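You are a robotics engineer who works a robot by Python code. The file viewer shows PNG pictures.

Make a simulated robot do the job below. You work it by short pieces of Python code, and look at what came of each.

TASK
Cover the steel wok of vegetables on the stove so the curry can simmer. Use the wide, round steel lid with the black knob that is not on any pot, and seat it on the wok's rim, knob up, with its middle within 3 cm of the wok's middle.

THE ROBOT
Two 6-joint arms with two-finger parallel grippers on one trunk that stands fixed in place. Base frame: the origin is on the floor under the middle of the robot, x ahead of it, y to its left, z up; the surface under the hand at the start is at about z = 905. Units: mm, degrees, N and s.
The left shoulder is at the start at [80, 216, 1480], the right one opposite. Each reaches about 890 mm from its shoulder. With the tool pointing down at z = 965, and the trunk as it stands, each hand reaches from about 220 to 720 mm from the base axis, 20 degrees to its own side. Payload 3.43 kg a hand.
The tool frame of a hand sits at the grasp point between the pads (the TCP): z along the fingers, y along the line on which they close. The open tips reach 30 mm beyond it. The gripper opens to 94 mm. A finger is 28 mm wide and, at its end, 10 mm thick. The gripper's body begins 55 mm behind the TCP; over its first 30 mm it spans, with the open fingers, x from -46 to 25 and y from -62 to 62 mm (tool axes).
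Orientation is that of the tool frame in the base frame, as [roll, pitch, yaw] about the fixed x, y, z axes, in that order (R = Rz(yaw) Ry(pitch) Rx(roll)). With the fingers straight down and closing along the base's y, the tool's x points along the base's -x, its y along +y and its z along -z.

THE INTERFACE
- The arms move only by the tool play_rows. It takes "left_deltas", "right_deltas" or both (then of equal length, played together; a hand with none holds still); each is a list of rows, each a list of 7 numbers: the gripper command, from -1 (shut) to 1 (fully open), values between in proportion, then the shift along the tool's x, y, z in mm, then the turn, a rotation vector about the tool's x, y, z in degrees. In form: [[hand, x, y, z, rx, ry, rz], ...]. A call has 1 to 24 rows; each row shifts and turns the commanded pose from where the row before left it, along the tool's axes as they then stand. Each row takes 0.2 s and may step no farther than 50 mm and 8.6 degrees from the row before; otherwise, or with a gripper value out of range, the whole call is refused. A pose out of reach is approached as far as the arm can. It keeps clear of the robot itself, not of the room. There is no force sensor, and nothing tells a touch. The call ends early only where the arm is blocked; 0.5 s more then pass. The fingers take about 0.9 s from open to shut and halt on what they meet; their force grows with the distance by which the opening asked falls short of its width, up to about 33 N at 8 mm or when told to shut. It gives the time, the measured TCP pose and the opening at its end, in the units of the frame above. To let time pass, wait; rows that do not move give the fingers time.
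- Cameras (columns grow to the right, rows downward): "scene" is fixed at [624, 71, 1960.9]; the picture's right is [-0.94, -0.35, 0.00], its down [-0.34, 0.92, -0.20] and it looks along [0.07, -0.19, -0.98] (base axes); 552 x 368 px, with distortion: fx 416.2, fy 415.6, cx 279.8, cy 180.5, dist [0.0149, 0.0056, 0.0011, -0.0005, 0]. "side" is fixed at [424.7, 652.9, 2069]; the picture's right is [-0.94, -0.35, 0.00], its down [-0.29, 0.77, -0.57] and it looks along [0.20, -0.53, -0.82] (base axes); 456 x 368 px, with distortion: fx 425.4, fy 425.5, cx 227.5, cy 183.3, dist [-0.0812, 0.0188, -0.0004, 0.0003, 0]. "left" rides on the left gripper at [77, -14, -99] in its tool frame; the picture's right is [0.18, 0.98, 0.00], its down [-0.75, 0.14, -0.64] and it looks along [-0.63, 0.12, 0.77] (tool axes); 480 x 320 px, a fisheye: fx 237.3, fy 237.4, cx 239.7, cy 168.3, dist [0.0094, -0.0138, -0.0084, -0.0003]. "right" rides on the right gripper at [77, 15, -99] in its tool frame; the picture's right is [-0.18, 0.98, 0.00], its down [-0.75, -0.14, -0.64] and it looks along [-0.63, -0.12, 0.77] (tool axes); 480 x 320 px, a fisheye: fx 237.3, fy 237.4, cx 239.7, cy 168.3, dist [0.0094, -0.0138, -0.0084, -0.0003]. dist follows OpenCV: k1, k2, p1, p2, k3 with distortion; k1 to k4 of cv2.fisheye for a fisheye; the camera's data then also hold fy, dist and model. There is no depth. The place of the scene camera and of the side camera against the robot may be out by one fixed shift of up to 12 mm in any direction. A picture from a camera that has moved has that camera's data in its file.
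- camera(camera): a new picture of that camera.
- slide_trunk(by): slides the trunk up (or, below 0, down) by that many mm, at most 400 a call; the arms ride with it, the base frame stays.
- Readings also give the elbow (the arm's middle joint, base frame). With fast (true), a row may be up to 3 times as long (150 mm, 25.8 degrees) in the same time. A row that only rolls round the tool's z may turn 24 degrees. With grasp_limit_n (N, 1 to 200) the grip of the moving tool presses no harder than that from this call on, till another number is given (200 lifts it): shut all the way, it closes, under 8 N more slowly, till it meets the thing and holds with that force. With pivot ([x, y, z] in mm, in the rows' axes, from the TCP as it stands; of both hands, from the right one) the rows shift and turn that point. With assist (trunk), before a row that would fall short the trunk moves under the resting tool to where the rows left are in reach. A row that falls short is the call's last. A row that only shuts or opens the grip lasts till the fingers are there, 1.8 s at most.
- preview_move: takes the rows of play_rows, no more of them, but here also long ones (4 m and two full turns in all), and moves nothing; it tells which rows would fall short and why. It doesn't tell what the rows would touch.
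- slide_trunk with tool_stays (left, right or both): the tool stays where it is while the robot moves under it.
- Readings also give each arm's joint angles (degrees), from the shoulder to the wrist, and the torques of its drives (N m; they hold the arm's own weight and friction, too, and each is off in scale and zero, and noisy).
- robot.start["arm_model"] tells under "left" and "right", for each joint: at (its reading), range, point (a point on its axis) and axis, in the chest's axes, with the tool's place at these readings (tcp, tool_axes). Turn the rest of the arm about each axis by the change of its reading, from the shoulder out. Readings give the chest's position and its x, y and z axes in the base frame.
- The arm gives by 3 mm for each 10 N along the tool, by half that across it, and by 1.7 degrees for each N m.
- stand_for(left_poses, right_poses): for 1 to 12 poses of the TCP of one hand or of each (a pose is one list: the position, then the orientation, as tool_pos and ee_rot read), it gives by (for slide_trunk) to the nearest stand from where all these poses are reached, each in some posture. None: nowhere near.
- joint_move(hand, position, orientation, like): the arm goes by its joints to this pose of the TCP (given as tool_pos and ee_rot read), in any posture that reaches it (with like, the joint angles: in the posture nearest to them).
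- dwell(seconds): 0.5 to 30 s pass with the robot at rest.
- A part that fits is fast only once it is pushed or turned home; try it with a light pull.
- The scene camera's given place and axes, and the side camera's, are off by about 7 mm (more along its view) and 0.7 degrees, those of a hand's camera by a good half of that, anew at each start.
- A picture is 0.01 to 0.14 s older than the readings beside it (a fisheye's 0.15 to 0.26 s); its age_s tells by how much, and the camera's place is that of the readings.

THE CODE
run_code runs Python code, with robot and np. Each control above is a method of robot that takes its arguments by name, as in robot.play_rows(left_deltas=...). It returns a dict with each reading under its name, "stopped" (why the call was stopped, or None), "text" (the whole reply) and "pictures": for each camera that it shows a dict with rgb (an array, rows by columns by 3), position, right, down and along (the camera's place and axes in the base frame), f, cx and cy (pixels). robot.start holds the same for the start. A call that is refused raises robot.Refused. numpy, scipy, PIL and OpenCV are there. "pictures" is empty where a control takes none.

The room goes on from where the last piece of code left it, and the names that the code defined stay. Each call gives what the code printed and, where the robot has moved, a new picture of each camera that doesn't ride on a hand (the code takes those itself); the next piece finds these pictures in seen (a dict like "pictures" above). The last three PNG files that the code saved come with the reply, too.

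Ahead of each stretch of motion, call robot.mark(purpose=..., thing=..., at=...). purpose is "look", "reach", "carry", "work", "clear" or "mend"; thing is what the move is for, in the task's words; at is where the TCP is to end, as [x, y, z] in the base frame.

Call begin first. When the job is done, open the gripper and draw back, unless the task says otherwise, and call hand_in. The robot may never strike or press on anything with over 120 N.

Request:
begin()

```text
The code runs in /workdir/runs/start0.
time: 0.0
left_tool_pos: [682.7, 215.3, 1169.2]
left_ee_rot: [-179.9, 0.1, -179.9]
left_opening: 94.0
left_joint angles: [0.0, 49.6, 0.0, 65.7, 0.0, -115.2, 0.1]
left_joint torques: [-0.28, 24.66, 1.0, 7.82, -0.07, 0.04, 0.04]
left_elbow: [381.0, 217.1, 1273.6]
right_tool_pos: [682.5, -216.3, 1162.3]
right_ee_rot: [-180.0, -0.1, -179.9]
right_opening: 93.9
right_joint angles: [0.0, 49.0, 0.0, 65.5, 0.0, -114.4, -0.1]
right_joint torques: [0.12, 21.61, -0.39, 8.65, -0.01, -0.18, 0.17]
right_elbow: [378.4, -216.4, 1271.3]
trunk travel left (down, up): [-811.0, 29.0]
chest position: [-0.2, 0.5, 1479.6]
chest axes: [[1.0, 0.0, -0.0004], [0.0, 1.0, 0.0], [0.0004, 0.0, 1.0]]
at 0 s; pictures: scene, side
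```

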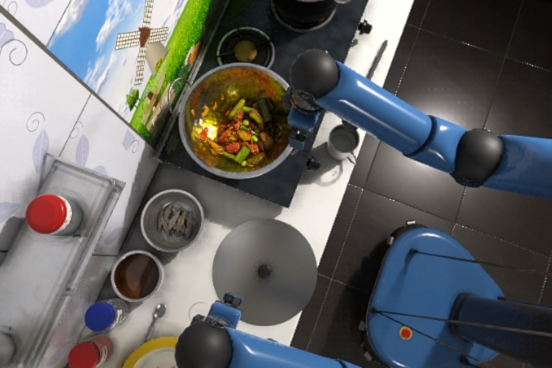

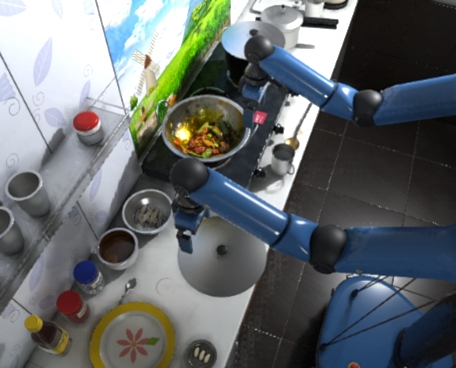

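```python
import cv2, json
from PIL import Image
st=robot.start
print(st.keys())
print({k:v for k,v in st.items() if k not in('pictures','text')})
for k,p in st['pictures'].items():
    print(k,{a:b for a,b in p.items() if a!='rgb'})
def save(rgb,name,s=2):
    im=Image.fromarray(np.asarray(rgb).astype(np.uint8)); im=im.resize((int(im.width*s),int(im.height*s)),Image.LANCZOS); im.save(name)
L0=robot.camera(camera='left')['pictures']['left']
R0=robot.camera(camera='right')['pictures']['right']
print({a:b for a,b in L0.items() if a!='rgb'})
print({a:b for a,b in R0.items() if a!='rgb'})
save(st['pictures']['scene']['rgb'],'scene.png',3)
save(L0['rgb'],'L0.png',3); save(R0['rgb'],'R0.png',3)
```

```text
dict_keys(['stopped', 'text', 'time', 'left_tool_pos', 'left_ee_rot', 'left_opening', 'left_joint angles', 'left_joint torques', 'left_elbow', 'right_tool_pos', 'right_ee_rot', 'right_opening', 'right_joint angles', 'right_joint torques', 'right_elbow', 'trunk travel left (down, up)', 'chest position', 'chest axes', 'pictures', 'arm_model'])
{'stopped': None, 'time': 0.0, 'left_tool_pos': [682.7, 215.3, 1169.2], 'left_ee_rot': [-179.9, 0.1, -179.9], 'left_opening': 94.0, 'left_joint angles': [0.0, 49.6, 0.0, 65.7, 0.0, -115.2, 0.1], 'left_joint torques': [-0.28, 24.66, 1.0, 7.82, -0.07, 0.04, 0.04], 'left_elbow': [381.0, 217.1, 1273.6], 'right_tool_pos': [682.5, -216.3, 1162.3], 'right_ee_rot': [-180.0, -0.1, -179.9], 'right_opening': 93.9, 'right_joint angles': [0.0, 49.0, 0.0, 65.5, 0.0, -114.4, -0.1], 'right_joint torques': [0.12, 21.61, -0.39, 8.65, -0.01, -0.18, 0.17], 'right_elbow': [378.4, -216.4, 1271.3], 'trunk travel left (down, up)': [-811.0, 29.0], 'chest position': [-0.2, 0.5, 1479.6], 'chest axes': [[1.0, 0.0, -0.0004], [0.0, 1.0, 0.0], [0.0004, 0.0, 1.0]], 'arm_model':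 {'left': {'at': [0.0, 49.58, 0.0, 65.67, 0.03, -115.17, 0.09], 'range': [[-107.0, 107.0], [-66.0, 124.0], [0.0, 0.0], [2.0, 147.0], [-164.0, 164.0], [-115.0, 115.0], [-172.0, 172.0]], 'point': [[79.4, 215.6, 102.1], [79.5, 215.6, 0.2], [162.3, 215.6, -70.2], [379.5, 215.6, -206.5], [487.2, 215.6, -196.6], [682.4, 215.6, -104.4], [682.6, 215.6, -174.4]], 'axis': [[-0.0004, 0.0, 1.0], [0.0, -1.0, 0.0], [0.0, 0.0, 0.0], [0.0, -1.0, 0.0], [-0.9043, 0.0, -0.4269], [-0.0002, -1.0, 0.0005], [-0.0018, 0.0005, 1.0]], 'slides': [False, False, False, False, False, False, False], 'tcp': [682.8, 215.5, -309.4], 'tool_axes': [[-1.0, -0.0013, -0.0018], [-0.0013, 1.0, -0.0005], [0.0018, -0.0005, -1.0]]}, 'right': {'at': [0.01, 48.98, 0.0, 65.47, -0.02, -114.44, -0.08], 'range': [[-107.0, 107.0], [-66.0, 124.0], [0.0, 0.0], [2.0, 147.0], [-164.0, 164.0], [-115.0, 115.0], [-172.0, 172.0]], 'point': [[79.4, -215.6, 102.1], [79.5, -215.6, 0.2], [161.5, -215.6, -71.1], [377.3, -215.7, -209.6], [485.1, -215.7, -201.2], [681.7, -215.7, -111.8], [681.7, -215.7, -181.8]], 'axis': [[0.0004, 0.0, -1.0], [-0.0001, -1.0, 0.0], [0.0, 0.0, 0.0], [-0.0001, -1.0, 0.0], [0.9102, -0.0001, 0.4142], [-0.0003, -1.0, 0.0004], [0.0006, -0.0004, -1.0]], 'slides': [False, False, False, False, False, False, False], 'tcp': [681.8, -215.8, -316.8], 'tool_axes': [[-1.0, -0.0012, -0.0006], [-0.0012, 1.0, -0.0004], [0.0006, -0.0004, -1.0]]}}}
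scene {'position': array([ 624. ,   71. , 1960.9]), 'right': array([-0.9369, -0.3497,  0.    ]), 'down': array([-0.3428,  0.9182, -0.1985]), 'along': array([ 0.0694, -0.186 , -0.9801]), 'f': 416.2, 'cx': 279.8, 'cy': 180.5, 'fy': 415.6, 'dist': array([ 0.0149,  0.0056,  0.0011, -0.0005,  0.    ]), 'model': 'radial', 'age_s': 0.076}
right {'position': array([ 605.5, -202.7, 1262.4]), 'right': array([0.1836, 0.983 , 0.0015]), 'down': array([ 0.7537, -0.1418,  0.6417]), 'along': array([ 0.631 , -0.1167, -0.767 ]), 'f': 237.3, 'cx': 239.7, 'cy': 168.3, 'fy': 237.4, 'dist': array([ 0.0094, -0.0138, -0.0084, -0.0003]), 'model': 'fisheye', 'age_s': 0.2}
left {'position': array([ 605.4,  200.7, 1270.3]), 'right': array([-0.1859,  0.9826, -0.0016]), 'down': array([0.7534, 0.1436, 0.6418]), 'along': array([ 0.6307,  0.1181, -0.767 ]), 'f': 237.3, 'cx': 239.7, 'cy': 168.3, 'fy': 237.4, 'dist': array([ 0.0094, -0.0138, -0.0084, -0.0003]), 'model': 'fisheye', 'age_s': 0.204}
side {'position': array([ 424.7,  652.9, 2069. ]), 'right': array([-0.935 , -0.3546,  0.    ]), 'down': array([-0.2909,  0.767 , -0.5719]), 'along': array([ 0.2028, -0.5347, -0.8203]), 'f': 425.4, 'cx': 227.5, 'cy': 183.3, 'fy': 425.5, 'dist': array([-0.0812,  0.0188, -0.0004,  0.0003,  0.    ]), 'model': 'radial', 'age_s': 0.096}
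{'position': array([ 605.4,  200.7, 1270.3]), 'right': array([-0.1859,  0.9826, -0.0016]), 'down': array([0.7534, 0.1436, 0.6418]), 'along': array([ 0.6307,  0.1181, -0.767 ]), 'f': 237.3, 'cx': 239.7, 'cy': 168.3, 'fy': 237.4, 'dist': array([ 0.0094, -0.0138, -0.0084, -0.0003]), 'model': 'fisheye', 'age_s': 0.204}
{'position': array([ 605.5, -202.7, 1262.4]), 'right': array([0.1836, 0.983 , 0.0015]), 'down': array([ 0.7537, -0.1418,  0.6417]), 'along': array([ 0.631 , -0.1167, -0.767 ]), 'f': 237.3, 'cx': 239.7, 'cy': 168.3, 'fy': 237.4, 'dist': array([ 0.0094, -0.0138, -0.0084, -0.0003]), 'model': 'fisheye', 'age_s': 0.2}
at 0 s; pictures: scene.png, L0.png, R0.png
```

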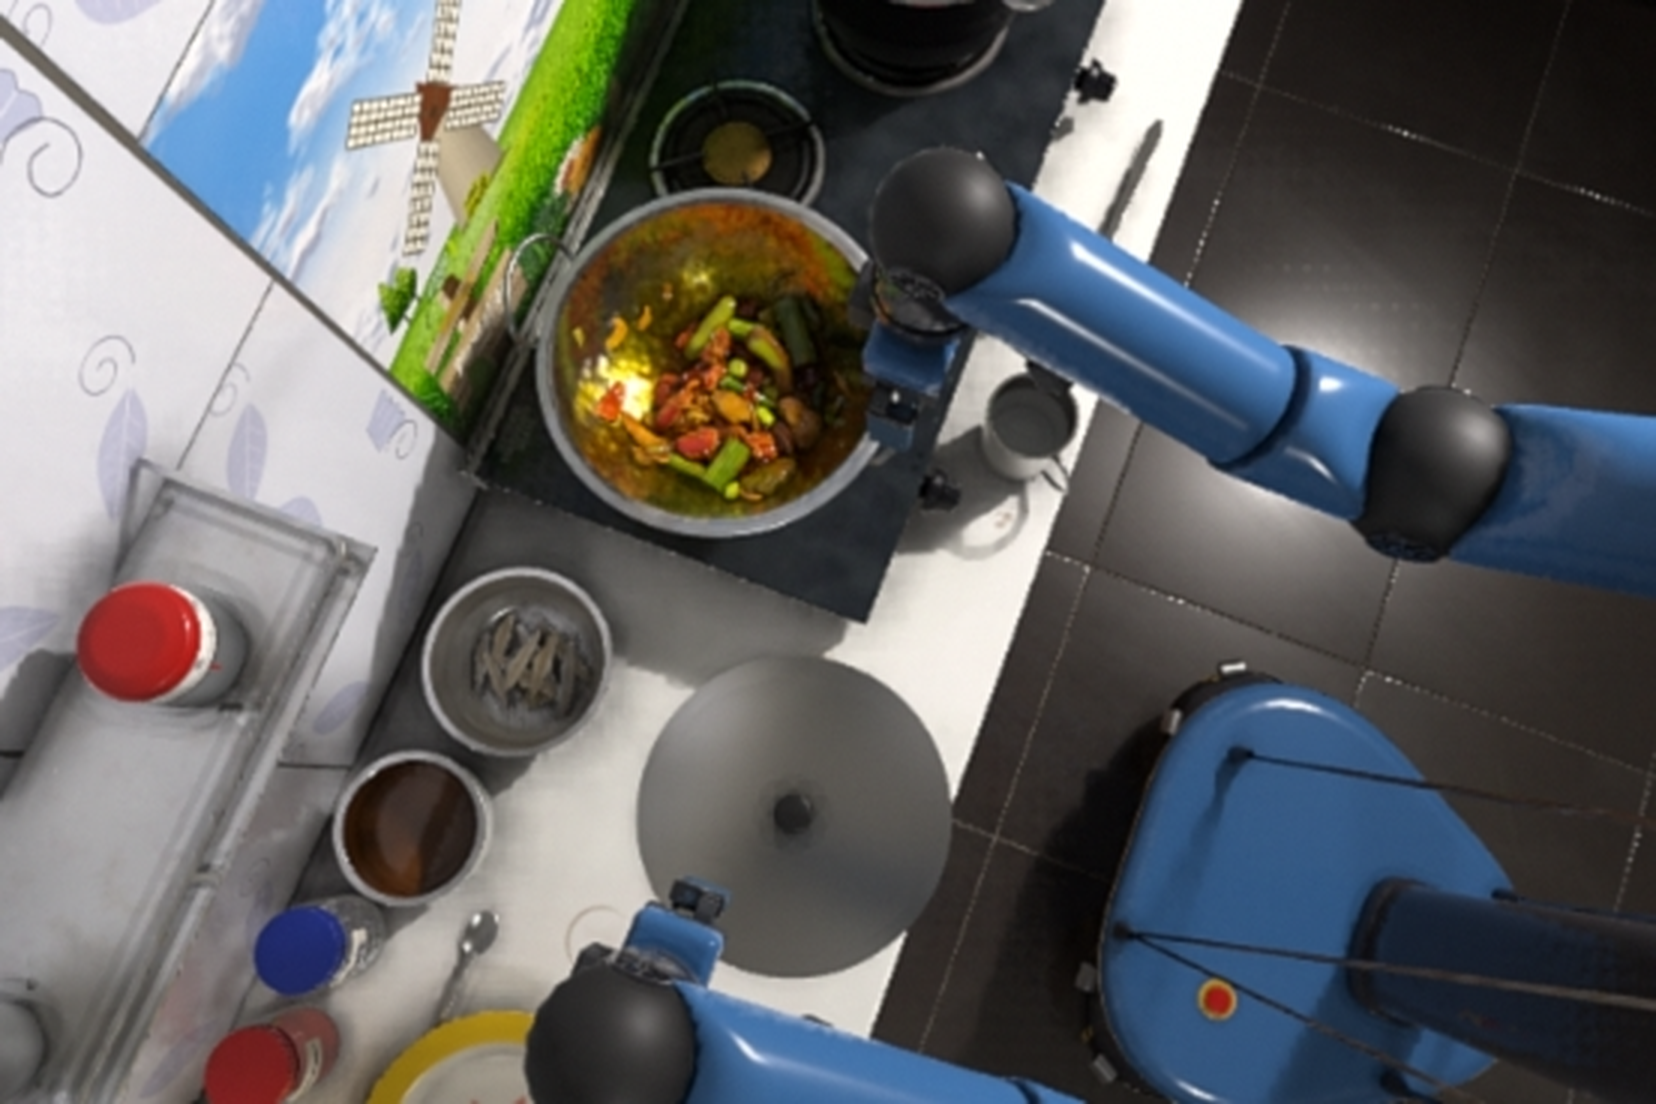

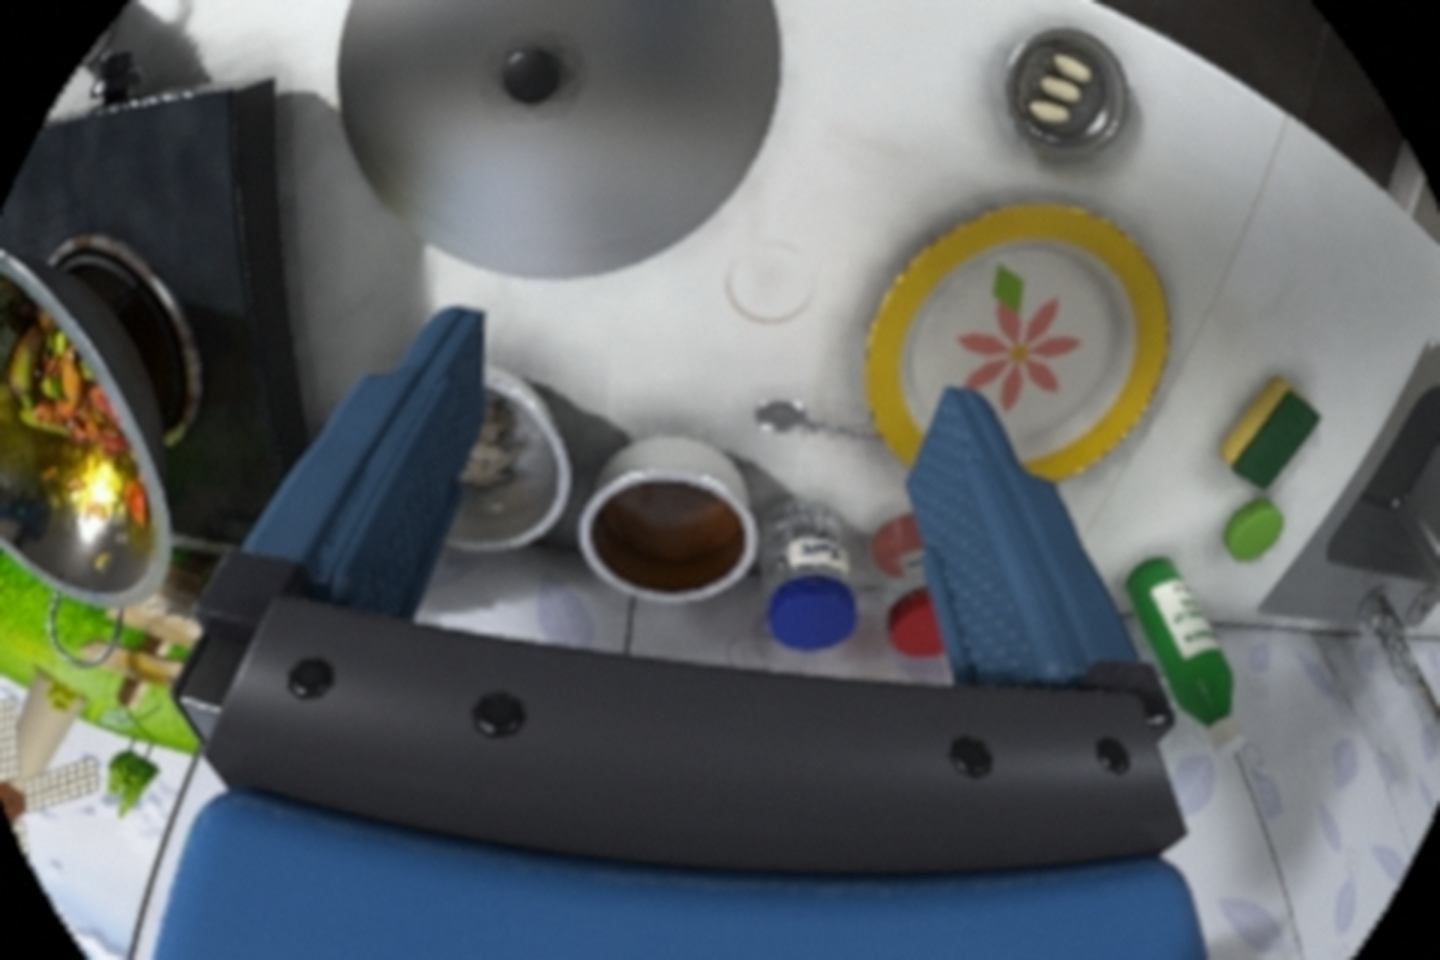

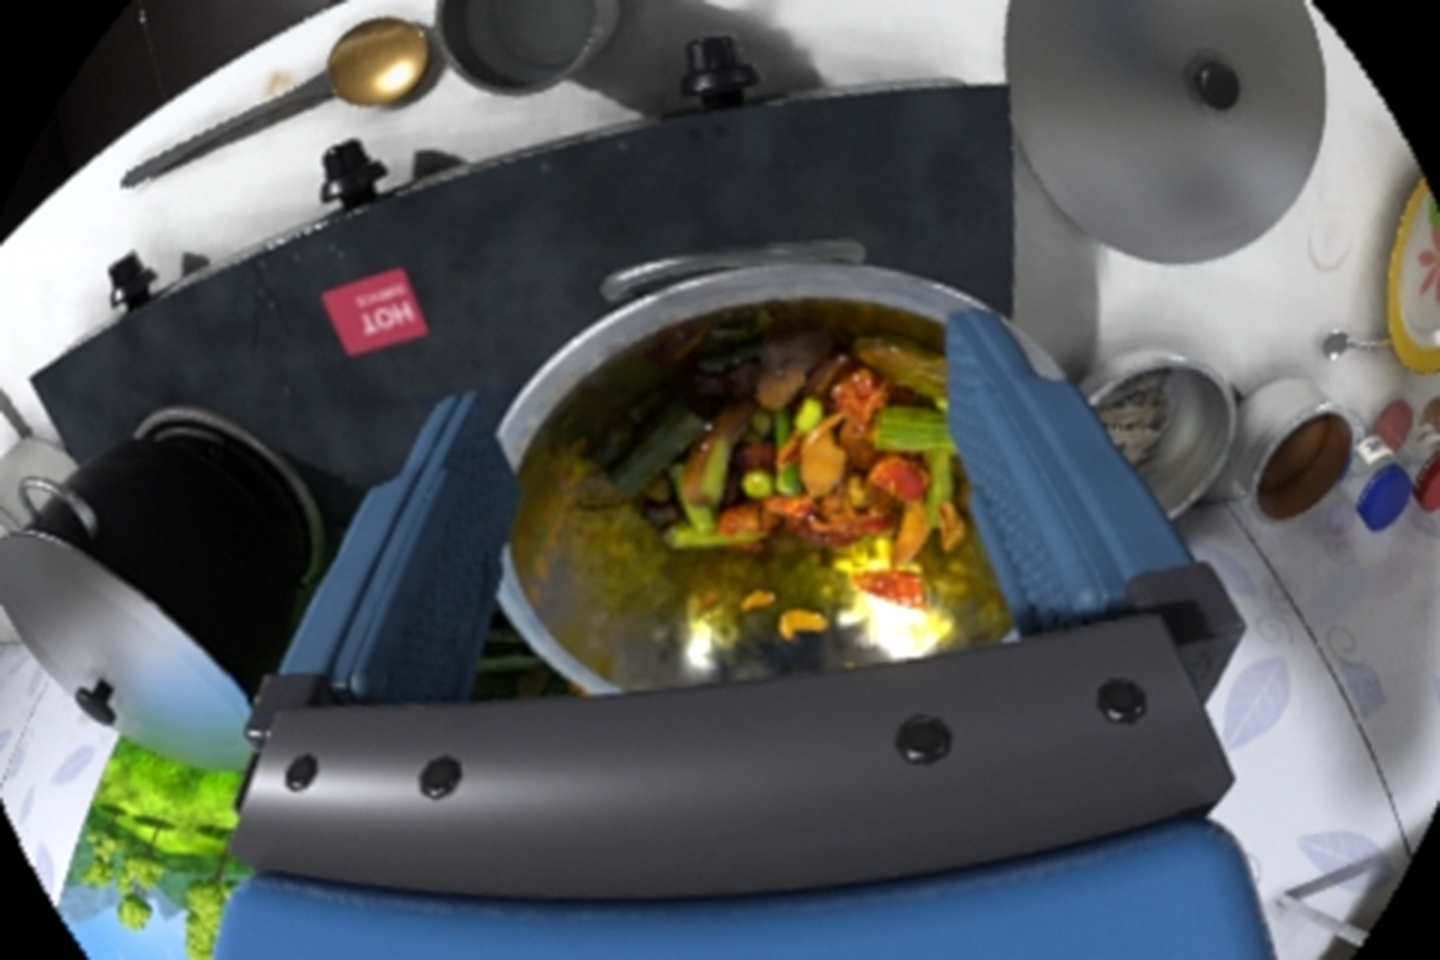

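```python
from scipy.spatial.transform import Rotation as Rot
from scipy.optimize import least_squares
from PIL import ImageDraw
S0=st['pictures']['scene']; D0=st['pictures']['side']
def Kof(c): return np.array([[c['f'],0,c['cx']],[0,c['fy'],c['cy']],[0,0,1.]])
def Rof(c):
    M=np.array([c['right'],c['down'],c['along']],float); u,_,v=np.linalg.svd(M); return u@v
def proj(c,P):
    P=np.atleast_2d(np.array(P,float)); Q=(P-c['position'])@Rof(c).T
    d=np.array(c['dist'],float)
    if c['model']=='fisheye':
        r=np.hypot(Q[:,0],Q[:,1]); th=np.arctan2(r,Q[:,2]); td=th*(1+d[0]*th**2+d[1]*th**4+d[2]*th**6+d[3]*th**8)
        s=td/np.maximum(r,1e-9); return np.c_[c['f']*Q[:,0]*s+c['cx'],c['fy']*Q[:,1]*s+c['cy']]
    return cv2.projectPoints(Q.reshape(-1,1,3),np.zeros(3),np.zeros(3),Kof(c),d)[0].reshape(-1,2)
def ray(c,uv):
    uv=np.atleast_2d(np.array(uv,float)); d=np.array(c['dist'],float)
    if c['model']=='fisheye':
        x=(uv[:,0]-c['cx'])/c['f']; y=(uv[:,1]-c['cy'])/c['fy']; td=np.hypot(x,y); th=td.copy()
        for i in range(20):
            f=th*(1+d[0]*th**2+d[1]*th**4+d[2]*th**6+d[3]*th**8)-td
            g=1+3*d[0]*th**2+5*d[1]*th**4+7*d[2]*th**6+9*d[3]*th**8
            th=th-f/g
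        s=np.sin(th)/np.maximum(td,1e-9); V=np.c_[x*s,y*s,np.cos(th)]
    else:
        n=cv2.undistortPoints(uv.reshape(-1,1,2),Kof(c),d).reshape(-1,2); V=np.c_[n,np.ones(len(n))]; V/=np.linalg.norm(V,axis=1)[:,None]
    return V@Rof(c)
def onz(c,uv,z):
    V=ray(c,uv); p=np.array(c['position'],float); t=(z-p[2])/V[:,2]; return p+V*t[:,None]
def tri(obs):
    A=np.zeros((3,3)); b=np.zeros(3)
    for c,uv in obs:
        v=ray(c,uv)[0]; M=np.eye(3)-np.outer(v,v); A+=M; b+=M@np.array(c['position'],float)
    P=np.linalg.solve(A,b)
    return P,[np.round(proj(c,P)[0]-np.array(uv),1) for c,uv in obs]
def crop(c,box,s,name=None,pts=None,gamma=1.0):
    x0,y0,x1,y1=box
    a=np.asarray(c['rgb']).astype(float)/255; a=(a**gamma*255).astype(np.uint8)
    im=Image.fromarray(a).crop(box).resize(((x1-x0)*s,(y1-y0)*s),Image.BICUBIC)
    d=ImageDraw.Draw(im)
    stp=10 if s>=6 else 20
    for x in range((x0//stp+1)*stp,x1,stp):
        X=(x-x0+.5)*s; d.line([X,0,X,6],fill=(255,0,0)); d.text((X-8,8),str(x),fill=(255,0,0))
    for y in range((y0//stp+1)*stp,y1,stp):
        Y=(y-y0+.5)*s; d.line([0,Y,6,Y],fill=(255,0,0)); d.text((8,Y-5),str(y),fill=(255,0,0))
    if pts is not None:
        for P,col in pts:
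            for u,v in P:
                X=(u-x0+.5)*s; Y=(v-y0+.5)*s; d.ellipse([X-1.5,Y-1.5,X+1.5,Y+1.5],fill=col)
    if name: im.save(name)
    return im
def sheet(ims,name):
    W=sum(i.width for i in ims); H=max(i.height for i in ims); o=Image.new('RGB',(W,H)); x=0
    for i in ims: o.paste(i,(x,0)); x+=i.width
    o.save(name)
sheet([crop(S0,(250,256,280,286),14,gamma=.7),crop(D0,(207,235,237,265),14,gamma=.7),crop(L0,(162,10,192,40),14,gamma=.7),crop(R0,(390,13,420,43),14,gamma=.7)],'knobs.png')
save(D0['rgb'],'side.png',3)
sheet([crop(D0,(145,80,275,180),7),crop(R0,(0,150,100,270),7,gamma=.7)],'wok.png')
```

```text
at 0 s; pictures: knobs.png, side.png, wok.png
```

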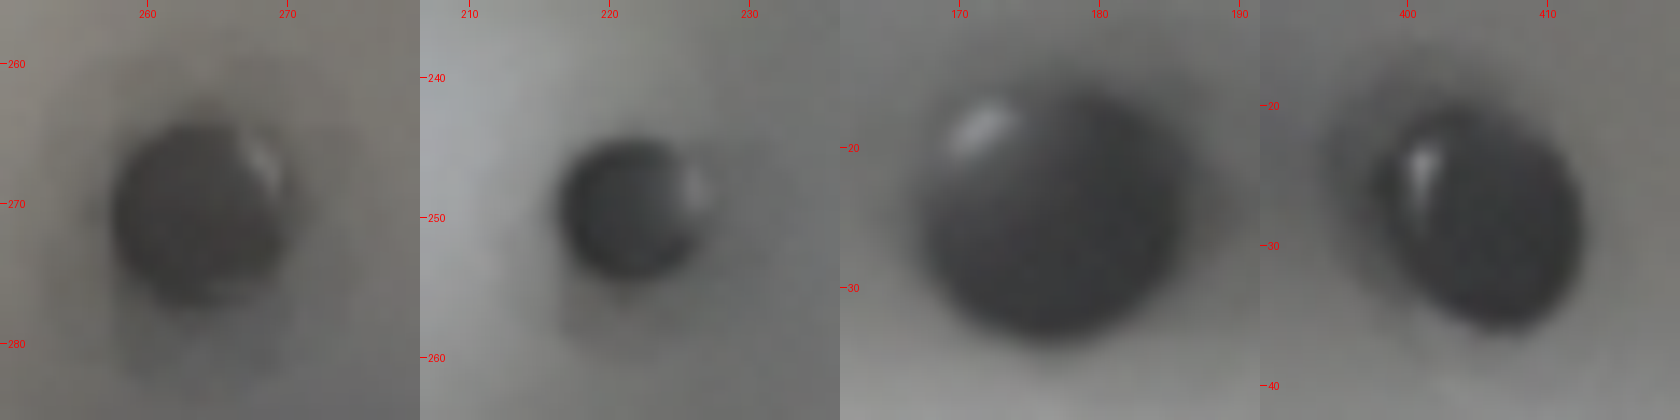

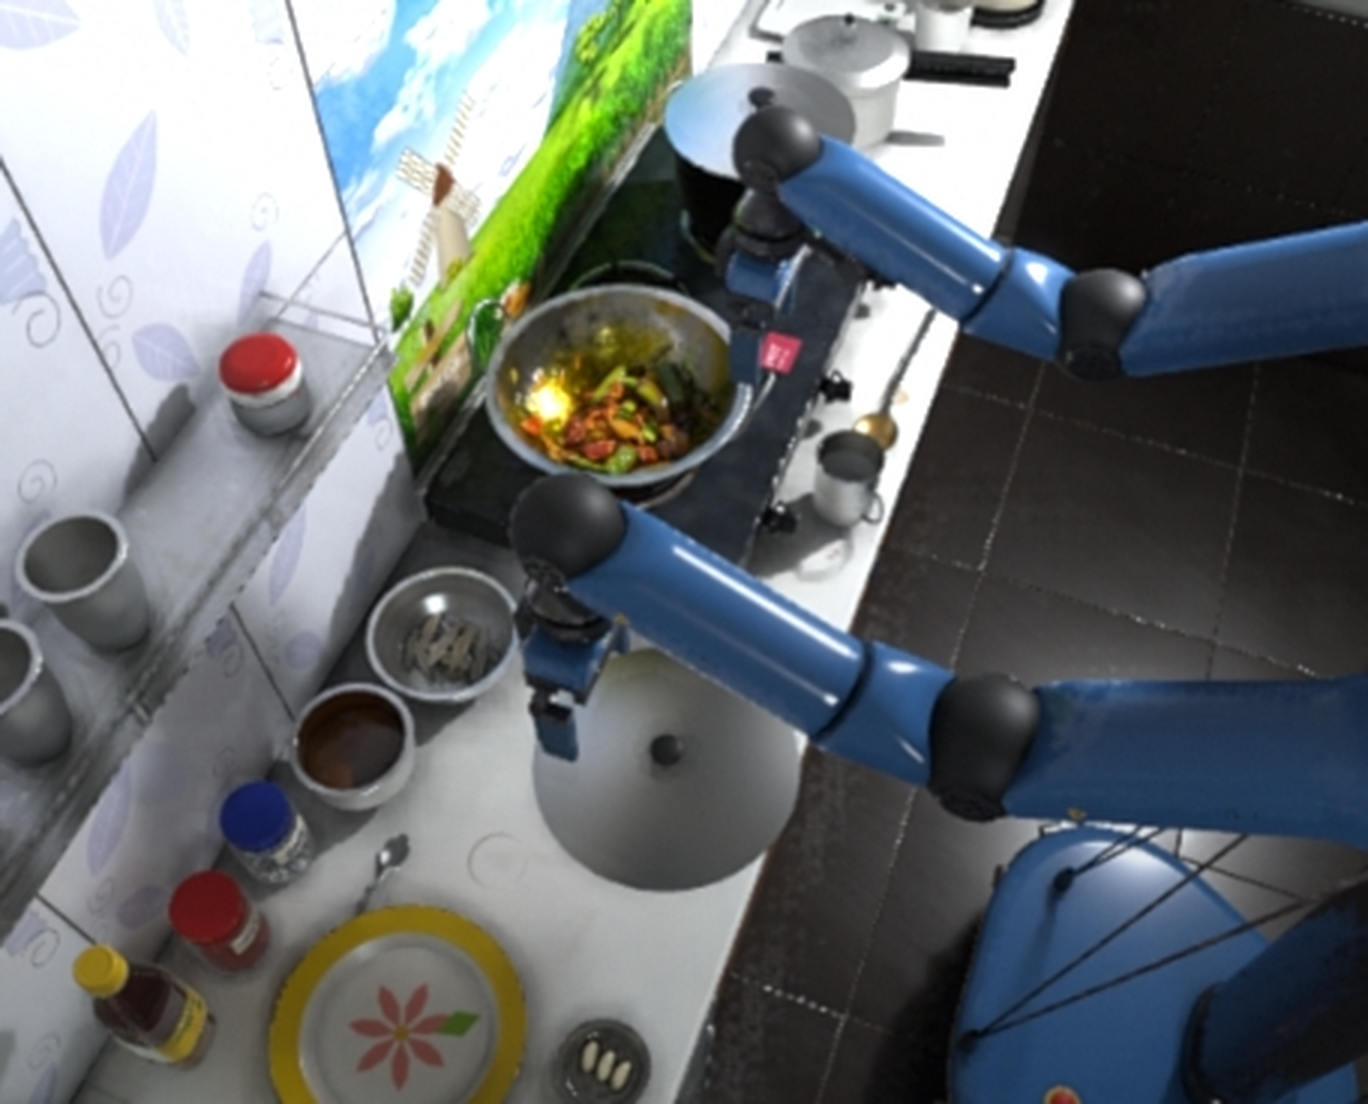

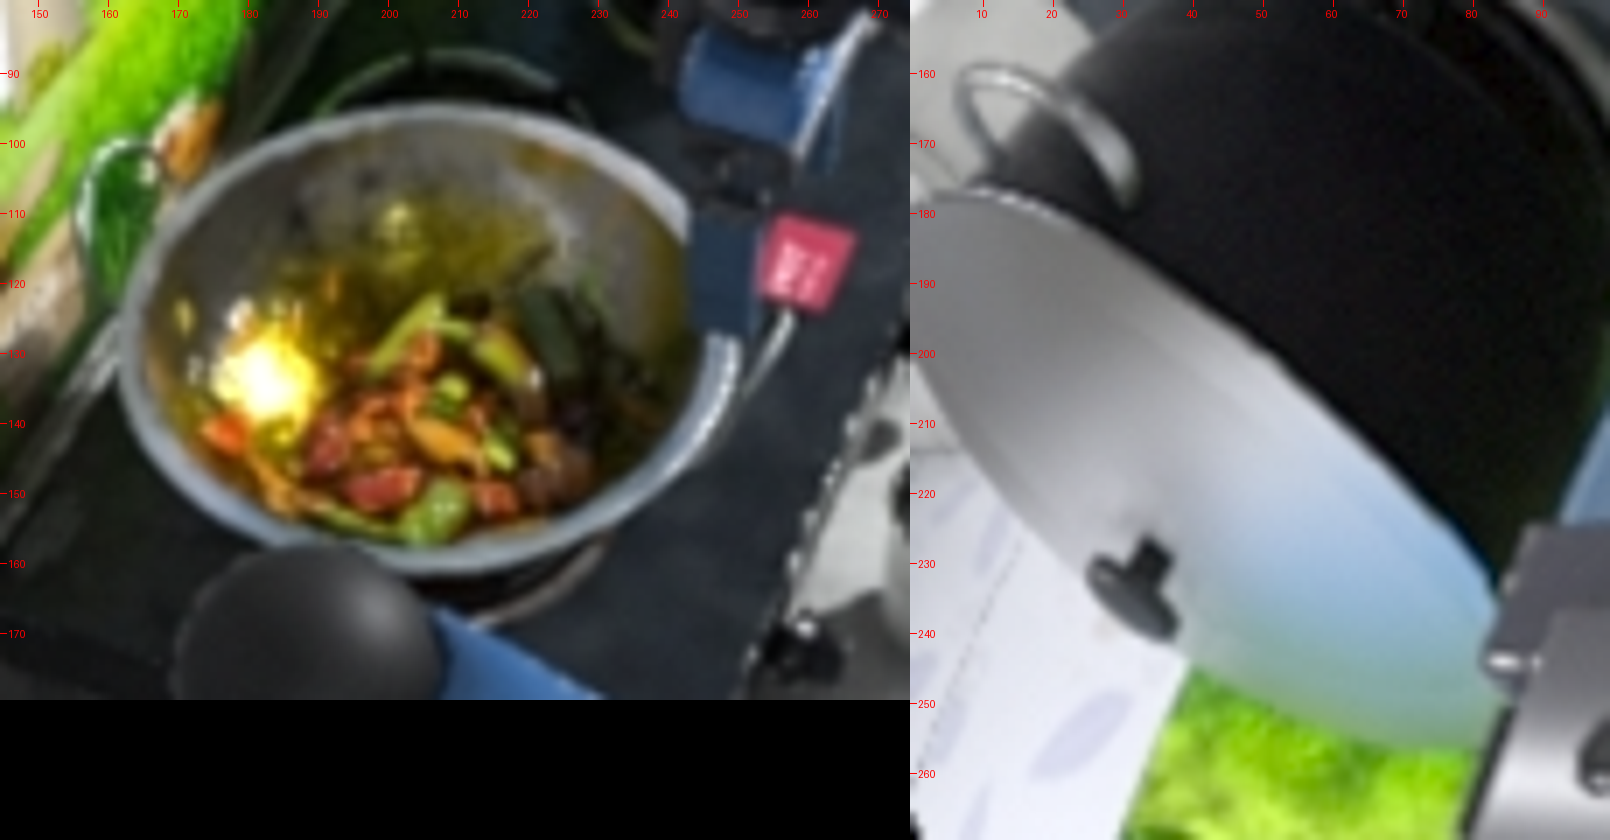

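```python
kn=[(S0,(263.8,270.7)),(D0,(221.7,249.5)),(L0,(176.7,25.0)),(R0,(405.7,28.3))]
print(tri(kn)); print(tri(kn[2:])); print(tri(kn[:2]))
from scipy.ndimage import map_coordinates, gaussian_filter
def circ(cx,cy,z,r,n=120,tilt=(0,0)):
    a=np.linspace(0,2*np.pi,n,endpoint=False); x=r*np.cos(a); y=r*np.sin(a)
    return np.c_[cx+x,cy+y,z+tilt[0]*x+tilt[1]*y]
def t3(p): return (np.array(p,float)+.5)/3-.5
lidpts={'S':t3([(638,815),(680,700),(795,655),(900,698),(951,810),(905,930),(795,977),(730,963),(650,875)]),
'D':t3([(532,780),(560,850),(610,879),(670,890),(740,872),(785,825),(799,770),(640,650)]),
'L':t3([(338,70),(350,150),(400,220),(480,268),(560,280),(650,262),(720,213),(770,130),(781,60),(770,5),(350,5)]),
'R':t3([(1004,50),(1020,140),(1070,215),(1130,252),(1190,263),(1260,240),(1310,175),(1327,100),(1315,30)])}
wokpts={'S':t3([(536,370),(555,280),(620,213),(720,187),(800,205),(860,250),(560,455),(620,512),(715,538),(810,513),(870,460)]),
'D':np.array([(161.5,130),(165,116),(175,104.5),(190,96.5),(207,94),(225,97),(240,106),(250,130),(247,141),(238,150.5),(222,159),(207,161.7),(180,156),(167,145)]),
'L':t3([(5,250),(60,290),(110,365),(150,450),(172,530),(160,590),(110,607),(50,585)]),
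'R':t3([(500,425),(560,358),(640,305),(720,275),(800,262),(880,267),(950,290),(1030,335),(497,590),(540,650),(585,690)])}
cams={'S':S0,'D':D0,'L':L0,'R':R0}
def fitc(pts,x0,cams=cams,zfix=None):
    def res(p):
        o=[]
        z=p[2] if zfix is None else zfix
        C=circ(p[0],p[1],z,p[3],1440)
        for k,uv in pts.items():
            Q=proj(cams[k],C); 
            for u in uv:
                d=np.linalg.norm(Q-u,axis=1); i=d.argmin(); t=Q[(i+1)%len(Q)]-Q[i-1]; t/=np.linalg.norm(t)
                o.append(t[0]*(u-Q[i])[1]-t[1]*(u-Q[i])[0])
        return np.array(o)
    r=least_squares(res,x0,diff_step=1e-4); return np.round(r.x,1),round(float(np.sqrt(np.mean(r.fun**2))),2)
for ks in ['SDLR','LR','SD']:
    print(ks,'lid',fitc({k:lidpts[k] for k in ks},[650,100,910,130]),'wok',fitc({k:wokpts[k] for k in ks},[760,-170,1080,130]))
for k in 'SDLR': print(k,fitc({k:lidpts[k]},[650,100,910,130],zfix=907), fitc({k:wokpts[k]},[760,-170,1080,130],zfix=1080))
```

```text
(array([656.82987581, 102.78784406, 855.90760582]), [array([-0.2,  1.3]), array([-1.2, -1.3]), array([ 0.3, -0.6]), array([-1.1, -1.7])])
(array([658.52326685, 103.04963994, 859.2335103 ]), [array([-0.1,  0.6]), array([-0. , -0.5])])
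(array([656.30685526,  99.3628137 , 840.78362651]), [array([0.7, 0. ]), array([-0.6, -0. ])])
SDLR lid (array([657.3, 102.8, 825.9, 141.6]), 1.33) wok (array([ 835.8, -209.7, 1031.6,  144.1]), 1.58)
LR lid (array([659.1, 103.4, 828. , 140.6]), 0.57) wok (array([ 840.6, -209.9, 1028.9,  146.4]), 0.91)
SD lid (array([657.6,  98.2, 800.9, 143.4]), 0.74) wok (array([ 829.7, -211. , 1033. ,  145.2]), 0.72)
S (array([655.3,  96.2, 901.4, 129.4]), 0.57) (array([ 820.4, -196.1, 1080. ,  136.7]), 0.42)
D (array([637.7, 142.4, 910. , 133.5]), 0.49) (array([ 810. , -173.1, -255.6,  140.6]), 0.4)
L (array([649.7, 121. , 910. , 115.1]), 0.49) (array([ 788.8, -122.6, 1080. ,  115. ]), 0.65)
R (array([648.1,  48.1, 910.1, 116.2]), 0.49) (array([ 791.3, -207.6, 1080. ,  116.1]), 0.65)
at 0 s; pictures: none, as the robot has not moved
```

```python
def Rm(rpy): return Rot.from_euler('xyz',rpy,degrees=True).as_matrix()
def totool(c,pos,rpy,uv,yplane):
    R=Rm(rpy); o=R.T@(c['position']-np.array(pos)); V=ray(c,uv)@R; t=(yplane-o[1])/V[:,1]; return np.round(o+V*t[:,None],1)
print('R cam, +y finger',totool(R0,st['right_tool_pos'],st['right_ee_rot'],t3([(947,315),(965,310),(950,430),(1020,635),(1090,620),(1010,440)]),47))
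print('R cam, -y finger',totool(R0,st['right_tool_pos'],st['right_ee_rot'],t3([(475,392),(462,395),(520,487),(470,700),(355,700),(410,520)]),-47))
print('far handle top',tri([(S0,t3((509,280))),(L0,t3((85,665))),(D0,(157.3,104))]))
print('near handle',tri([(R0,t3((735,258))),(D0,(256,127))]))
print('other knob',tri([(R0,(32,235)),(D0,t3((762,96)))]))
print('stove corner',tri([(S0,t3((866,622))),(L0,t3((232,92))),]))
print('plate flower',tri([(D0,t3((400,1033))),(L0,t3((1018,352)))]))
print('spoon',tri([(D0,t3((394,850))),(L0,t3((780,415))),(S0,t3((481,930))),(R0,t3((1338,345)))]))
sheet([crop(R0,(110,115,190,240),7,gamma=.6),crop(R0,(300,95,400,220),7,gamma=.6)],'fing.png')
def pose(th,yaw):
    # fingers lean th deg from straight down toward the heading yaw
    return Rot.from_euler('z',yaw,degrees=True).as_matrix()@Rot.from_euler('y',-th,degrees=True).as_matrix()@np.diag([-1.,1,-1])
def rpy(R): return Rot.from_matrix(R).as_euler('xyz',degrees=True).round(2).tolist()
for th in (25,30,35,40):
    Rg=pose(th,29); Rp=pose(th,0)
    print(th,Rg[:,2].round(2),robot.stand_for(right_poses=[[652,100,868]+rpy(Rg),[830,-210,1070]+rpy(Rp),[830,-210,1150]+rpy(Rp)])['text'])
```

```text
R cam, +y finger [[ 14.4  47.   23.7]
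 [ 21.3  47.   11.2]
 [-12.   47.   22.1]
 [-18.7  47.  -28.9]
 [  8.6  47.  -48.9]
 [ 11.   47.  -14.1]]
R cam, -y finger [[ 17.8 -47.   18.3]
 [ 20.6 -47.   12.8]
 [ -8.1 -47.   19.8]
 [-12.6 -47.  -33.5]
 [ 14.3 -47.  -52.6]
 [ 18.1 -47.  -20.8]]
far handle top (array([ 996.84982804, -199.27973537, 1075.47765873]), [array([-2.1, -0.7]), array([-3.5, -1. ]), array([-0.9,  2.4])])
near handle (array([ 661.16048109, -209.37144614, 1098.2874927 ]), [array([-0.2, -4.9]), array([-0.9, -0.7])])
other knob (array([ 818.29719756, -643.28117124, 1108.16070423]), [array([-2.6, -0.6]), array([-1.4,  0.7])])
stove corner (array([657.19220641, -72.15210986, 900.95114201]), [array([-1.1, -0.2]), array([-0.2, -1.5])])
plate flower (array([787.78374085, 460.33815778, 819.58322919]), [array([0., 0.]), array([-0.,  0.])])
spoon (array([875.83180365, 294.8217195 , 830.72957341]), [array([ 0.8, -1.5]), array([-0.5,  0.9]), array([-1.4,  3.2]), array([-1.3, -1.1])])
25 [ 0.37  0.2  -0.91] by: None
30 [ 0.44  0.24 -0.87] by: -200.0
35 [ 0.5   0.28 -0.82] by: -300.0
40 [ 0.56  0.31 -0.77] by: -300.0
at 0 s; pictures: scene, side, fing.png
```

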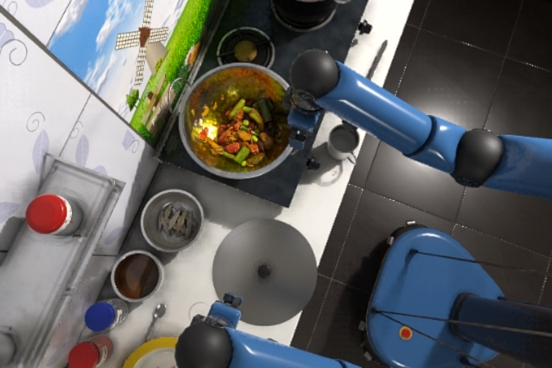

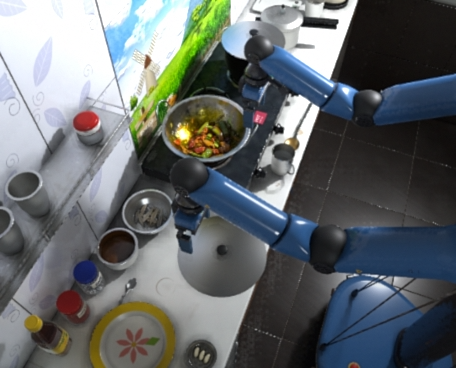

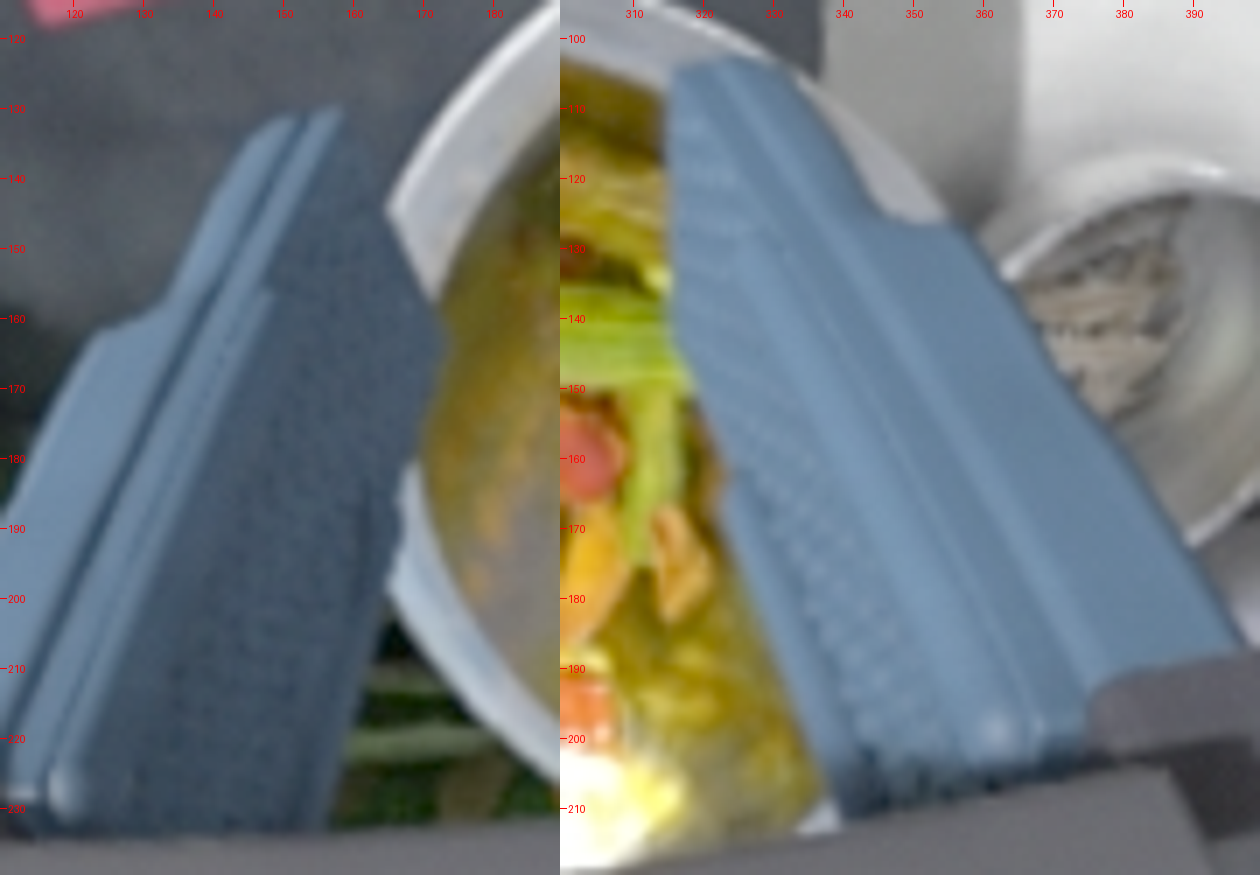

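```python
AM=st['arm_model']
def fk(side,q,chest):
    m=AM[side]; P=np.array(m['tcp'],float); R=np.array(m['tool_axes'],float).T; E=np.array(m['point'][3],float)
    for i in range(6,-1,-1):
        ax=np.array(m['axis'][i],float)
        if np.linalg.norm(ax)<.5: continue
        Q=Rot.from_rotvec(ax/np.linalg.norm(ax)*np.radians(q[i]-m['at'][i])).as_matrix(); p=np.array(m['point'][i],float)
        P=p+Q@(P-p); R=Q@R
        if i<3: E=p+Q@(E-p)
    return P+np.array(chest),R,E+np.array(chest)
def ik(side,P,R,cz,q0=None):
    q0=np.array(AM[side]['at'] if q0 is None else q0,float); idx=[0,1,3,4,5,6]
    def res(x):
        q=q0.copy(); q[idx]=x; p,r,_=fk(side,q,[0,0,cz]); return np.r_[p-P,Rot.from_matrix(r@R.T).as_rotvec()*300]
    s=least_squares(res,q0[idx]); q=q0.copy(); q[idx]=s.x
    return q.round(1),round(float(np.linalg.norm(s.fun)),1),fk(side,q,[0,0,cz])[2].round(0)
for th in (30,33):
  for dz in (-150,-200):
    for P,yaw in (([652,100,868],29),([833,-210,1075],0),([833,-210,1150],0)):
        print(th,dz,P,ik('right',np.array(P,float),pose(th,yaw),1479.6+dz))
for th in (30,33):
    for P,yaw in (([652,100,868],29),([833,-210,1075],0),([833,-210,1150],0)):
        print(th,P,robot.stand_for(right_poses=[P+rpy(pose(th,yaw))])['text'])
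print(onz(R0,t3([(735,258),(610,288),(860,250)]),1075), onz(R0,t3([(610,288),(860,250)]),1030))
def fingerpts(pos,rp,w):
    R=Rm(rp); o=[]
    for s in (1,-1):
        for x in np.linspace(-14,14,15): o.append([x,s*w/2,30]); 
        for z in np.linspace(-50,30,30): o+= [[14,s*w/2,z],[-14,s*w/2,z]]
    return np.array(o)@R.T+np.array(pos)
W=circ(838,-210,1030,145); Ld=circ(658.5,103,827,141)
crop(R0,(0,0,480,320),3,'R0o.png',[(proj(R0,fingerpts(st['right_tool_pos'],st['right_ee_rot'],94)),'red'),(proj(R0,W),'cyan'),(proj(R0,Ld),'cyan')])
crop(L0,(0,0,480,320),3,'L0o.png',[(proj(L0,fingerpts(st['left_tool_pos'],st['left_ee_rot'],94)),'red'),(proj(L0,W),'cyan'),(proj(L0,Ld),'cyan')])
```

```text
30 -150 [652, 100, 868] (array([-28.8,  33.6,   0. ,  62.5,   0.1, -66.1,  -0.2]), 0.0, array([ 282., -104., 1049.]))
30 -150 [833, -210, 1075] (array([ -0.5,  61.9,   0. ,  45.7,  -0.2, -77.6,   0.5]), 0.0, array([ 417., -213., 1192.]))
30 -150 [833, -210, 1150] (array([ -0.5,  67.3,   0. ,  48.3,  -0.2, -85.6,   0.5]), 0.0, array([ 428., -213., 1224.]))
30 -200 [652, 100, 868] (array([-28.8,  34.2,   0. ,  70.4,   0.1, -74.6,  -0.1]), 0.0, array([ 285., -102., 1001.]))
30 -200 [833, -210, 1075] (array([ -0.5,  65.2,   0. ,  48. ,  -0.2, -83.2,   0.5]), 0.0, array([ 424., -213., 1162.]))
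30 -200 [833, -210, 1150] (array([ -0.5,  72.1,   0. ,  47.3,  -0.2, -89.4,   0.4]), 0.0, array([ 436., -213., 1204.]))
33 -150 [652, 100, 868] (array([-28.8,  31.8,   0. ,  64.6,   0.1, -63.4,  -0.2]), 0.0, array([ 274., -108., 1041.]))
33 -150 [833, -210, 1075] (array([ -0.5,  59.1,   0. ,  50.3,  -0.3, -76.5,   0.5]), 0.0, array([ 410., -213., 1176.]))
33 -150 [833, -210, 1150] (array([ -0.5,  64.6,   0. ,  53. ,  -0.3, -84.6,   0.5]), 0.0, array([ 423., -213., 1208.]))
33 -200 [652, 100, 868] (array([-28.8,  32.4,   0. ,  72.5,   0.1, -71.9,  -0.1]), 0.0, array([ 277., -107.,  994.]))
33 -200 [833, -210, 1075] (array([ -0.5,  62.5,   0. ,  52.6,  -0.3, -82.1,   0.5]), 0.0, array([ 418., -213., 1146.]))
33 -200 [833, -210, 1150] (array([ -0.5,  69.3,   0. ,  52.3,  -0.3, -88.7,   0.4]), 0.0, array([ 432., -213., 1187.]))
30 [652, 100, 868] by: -400.0
30 [833, -210, 1075] by: None
30 [833, -210, 1150] by: None
33 [652, 100, 868] by: -400.0
33 [833, -210, 1075] by: -200.0
33 [833, -210, 1150] by: -100.0
[[ 673.31923437 -210.92304258 1075.        ]
 [ 675.26003377 -247.01235919 1075.        ]
 [ 676.42235661 -176.42238712 1075.        ]] [[ 692.01137592 -257.65300041 1030.        ]
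 [ 693.45280511 -170.1123947  1030.        ]]
at 0 s; pictures: scene, side, R0o.png, L0o.png
```

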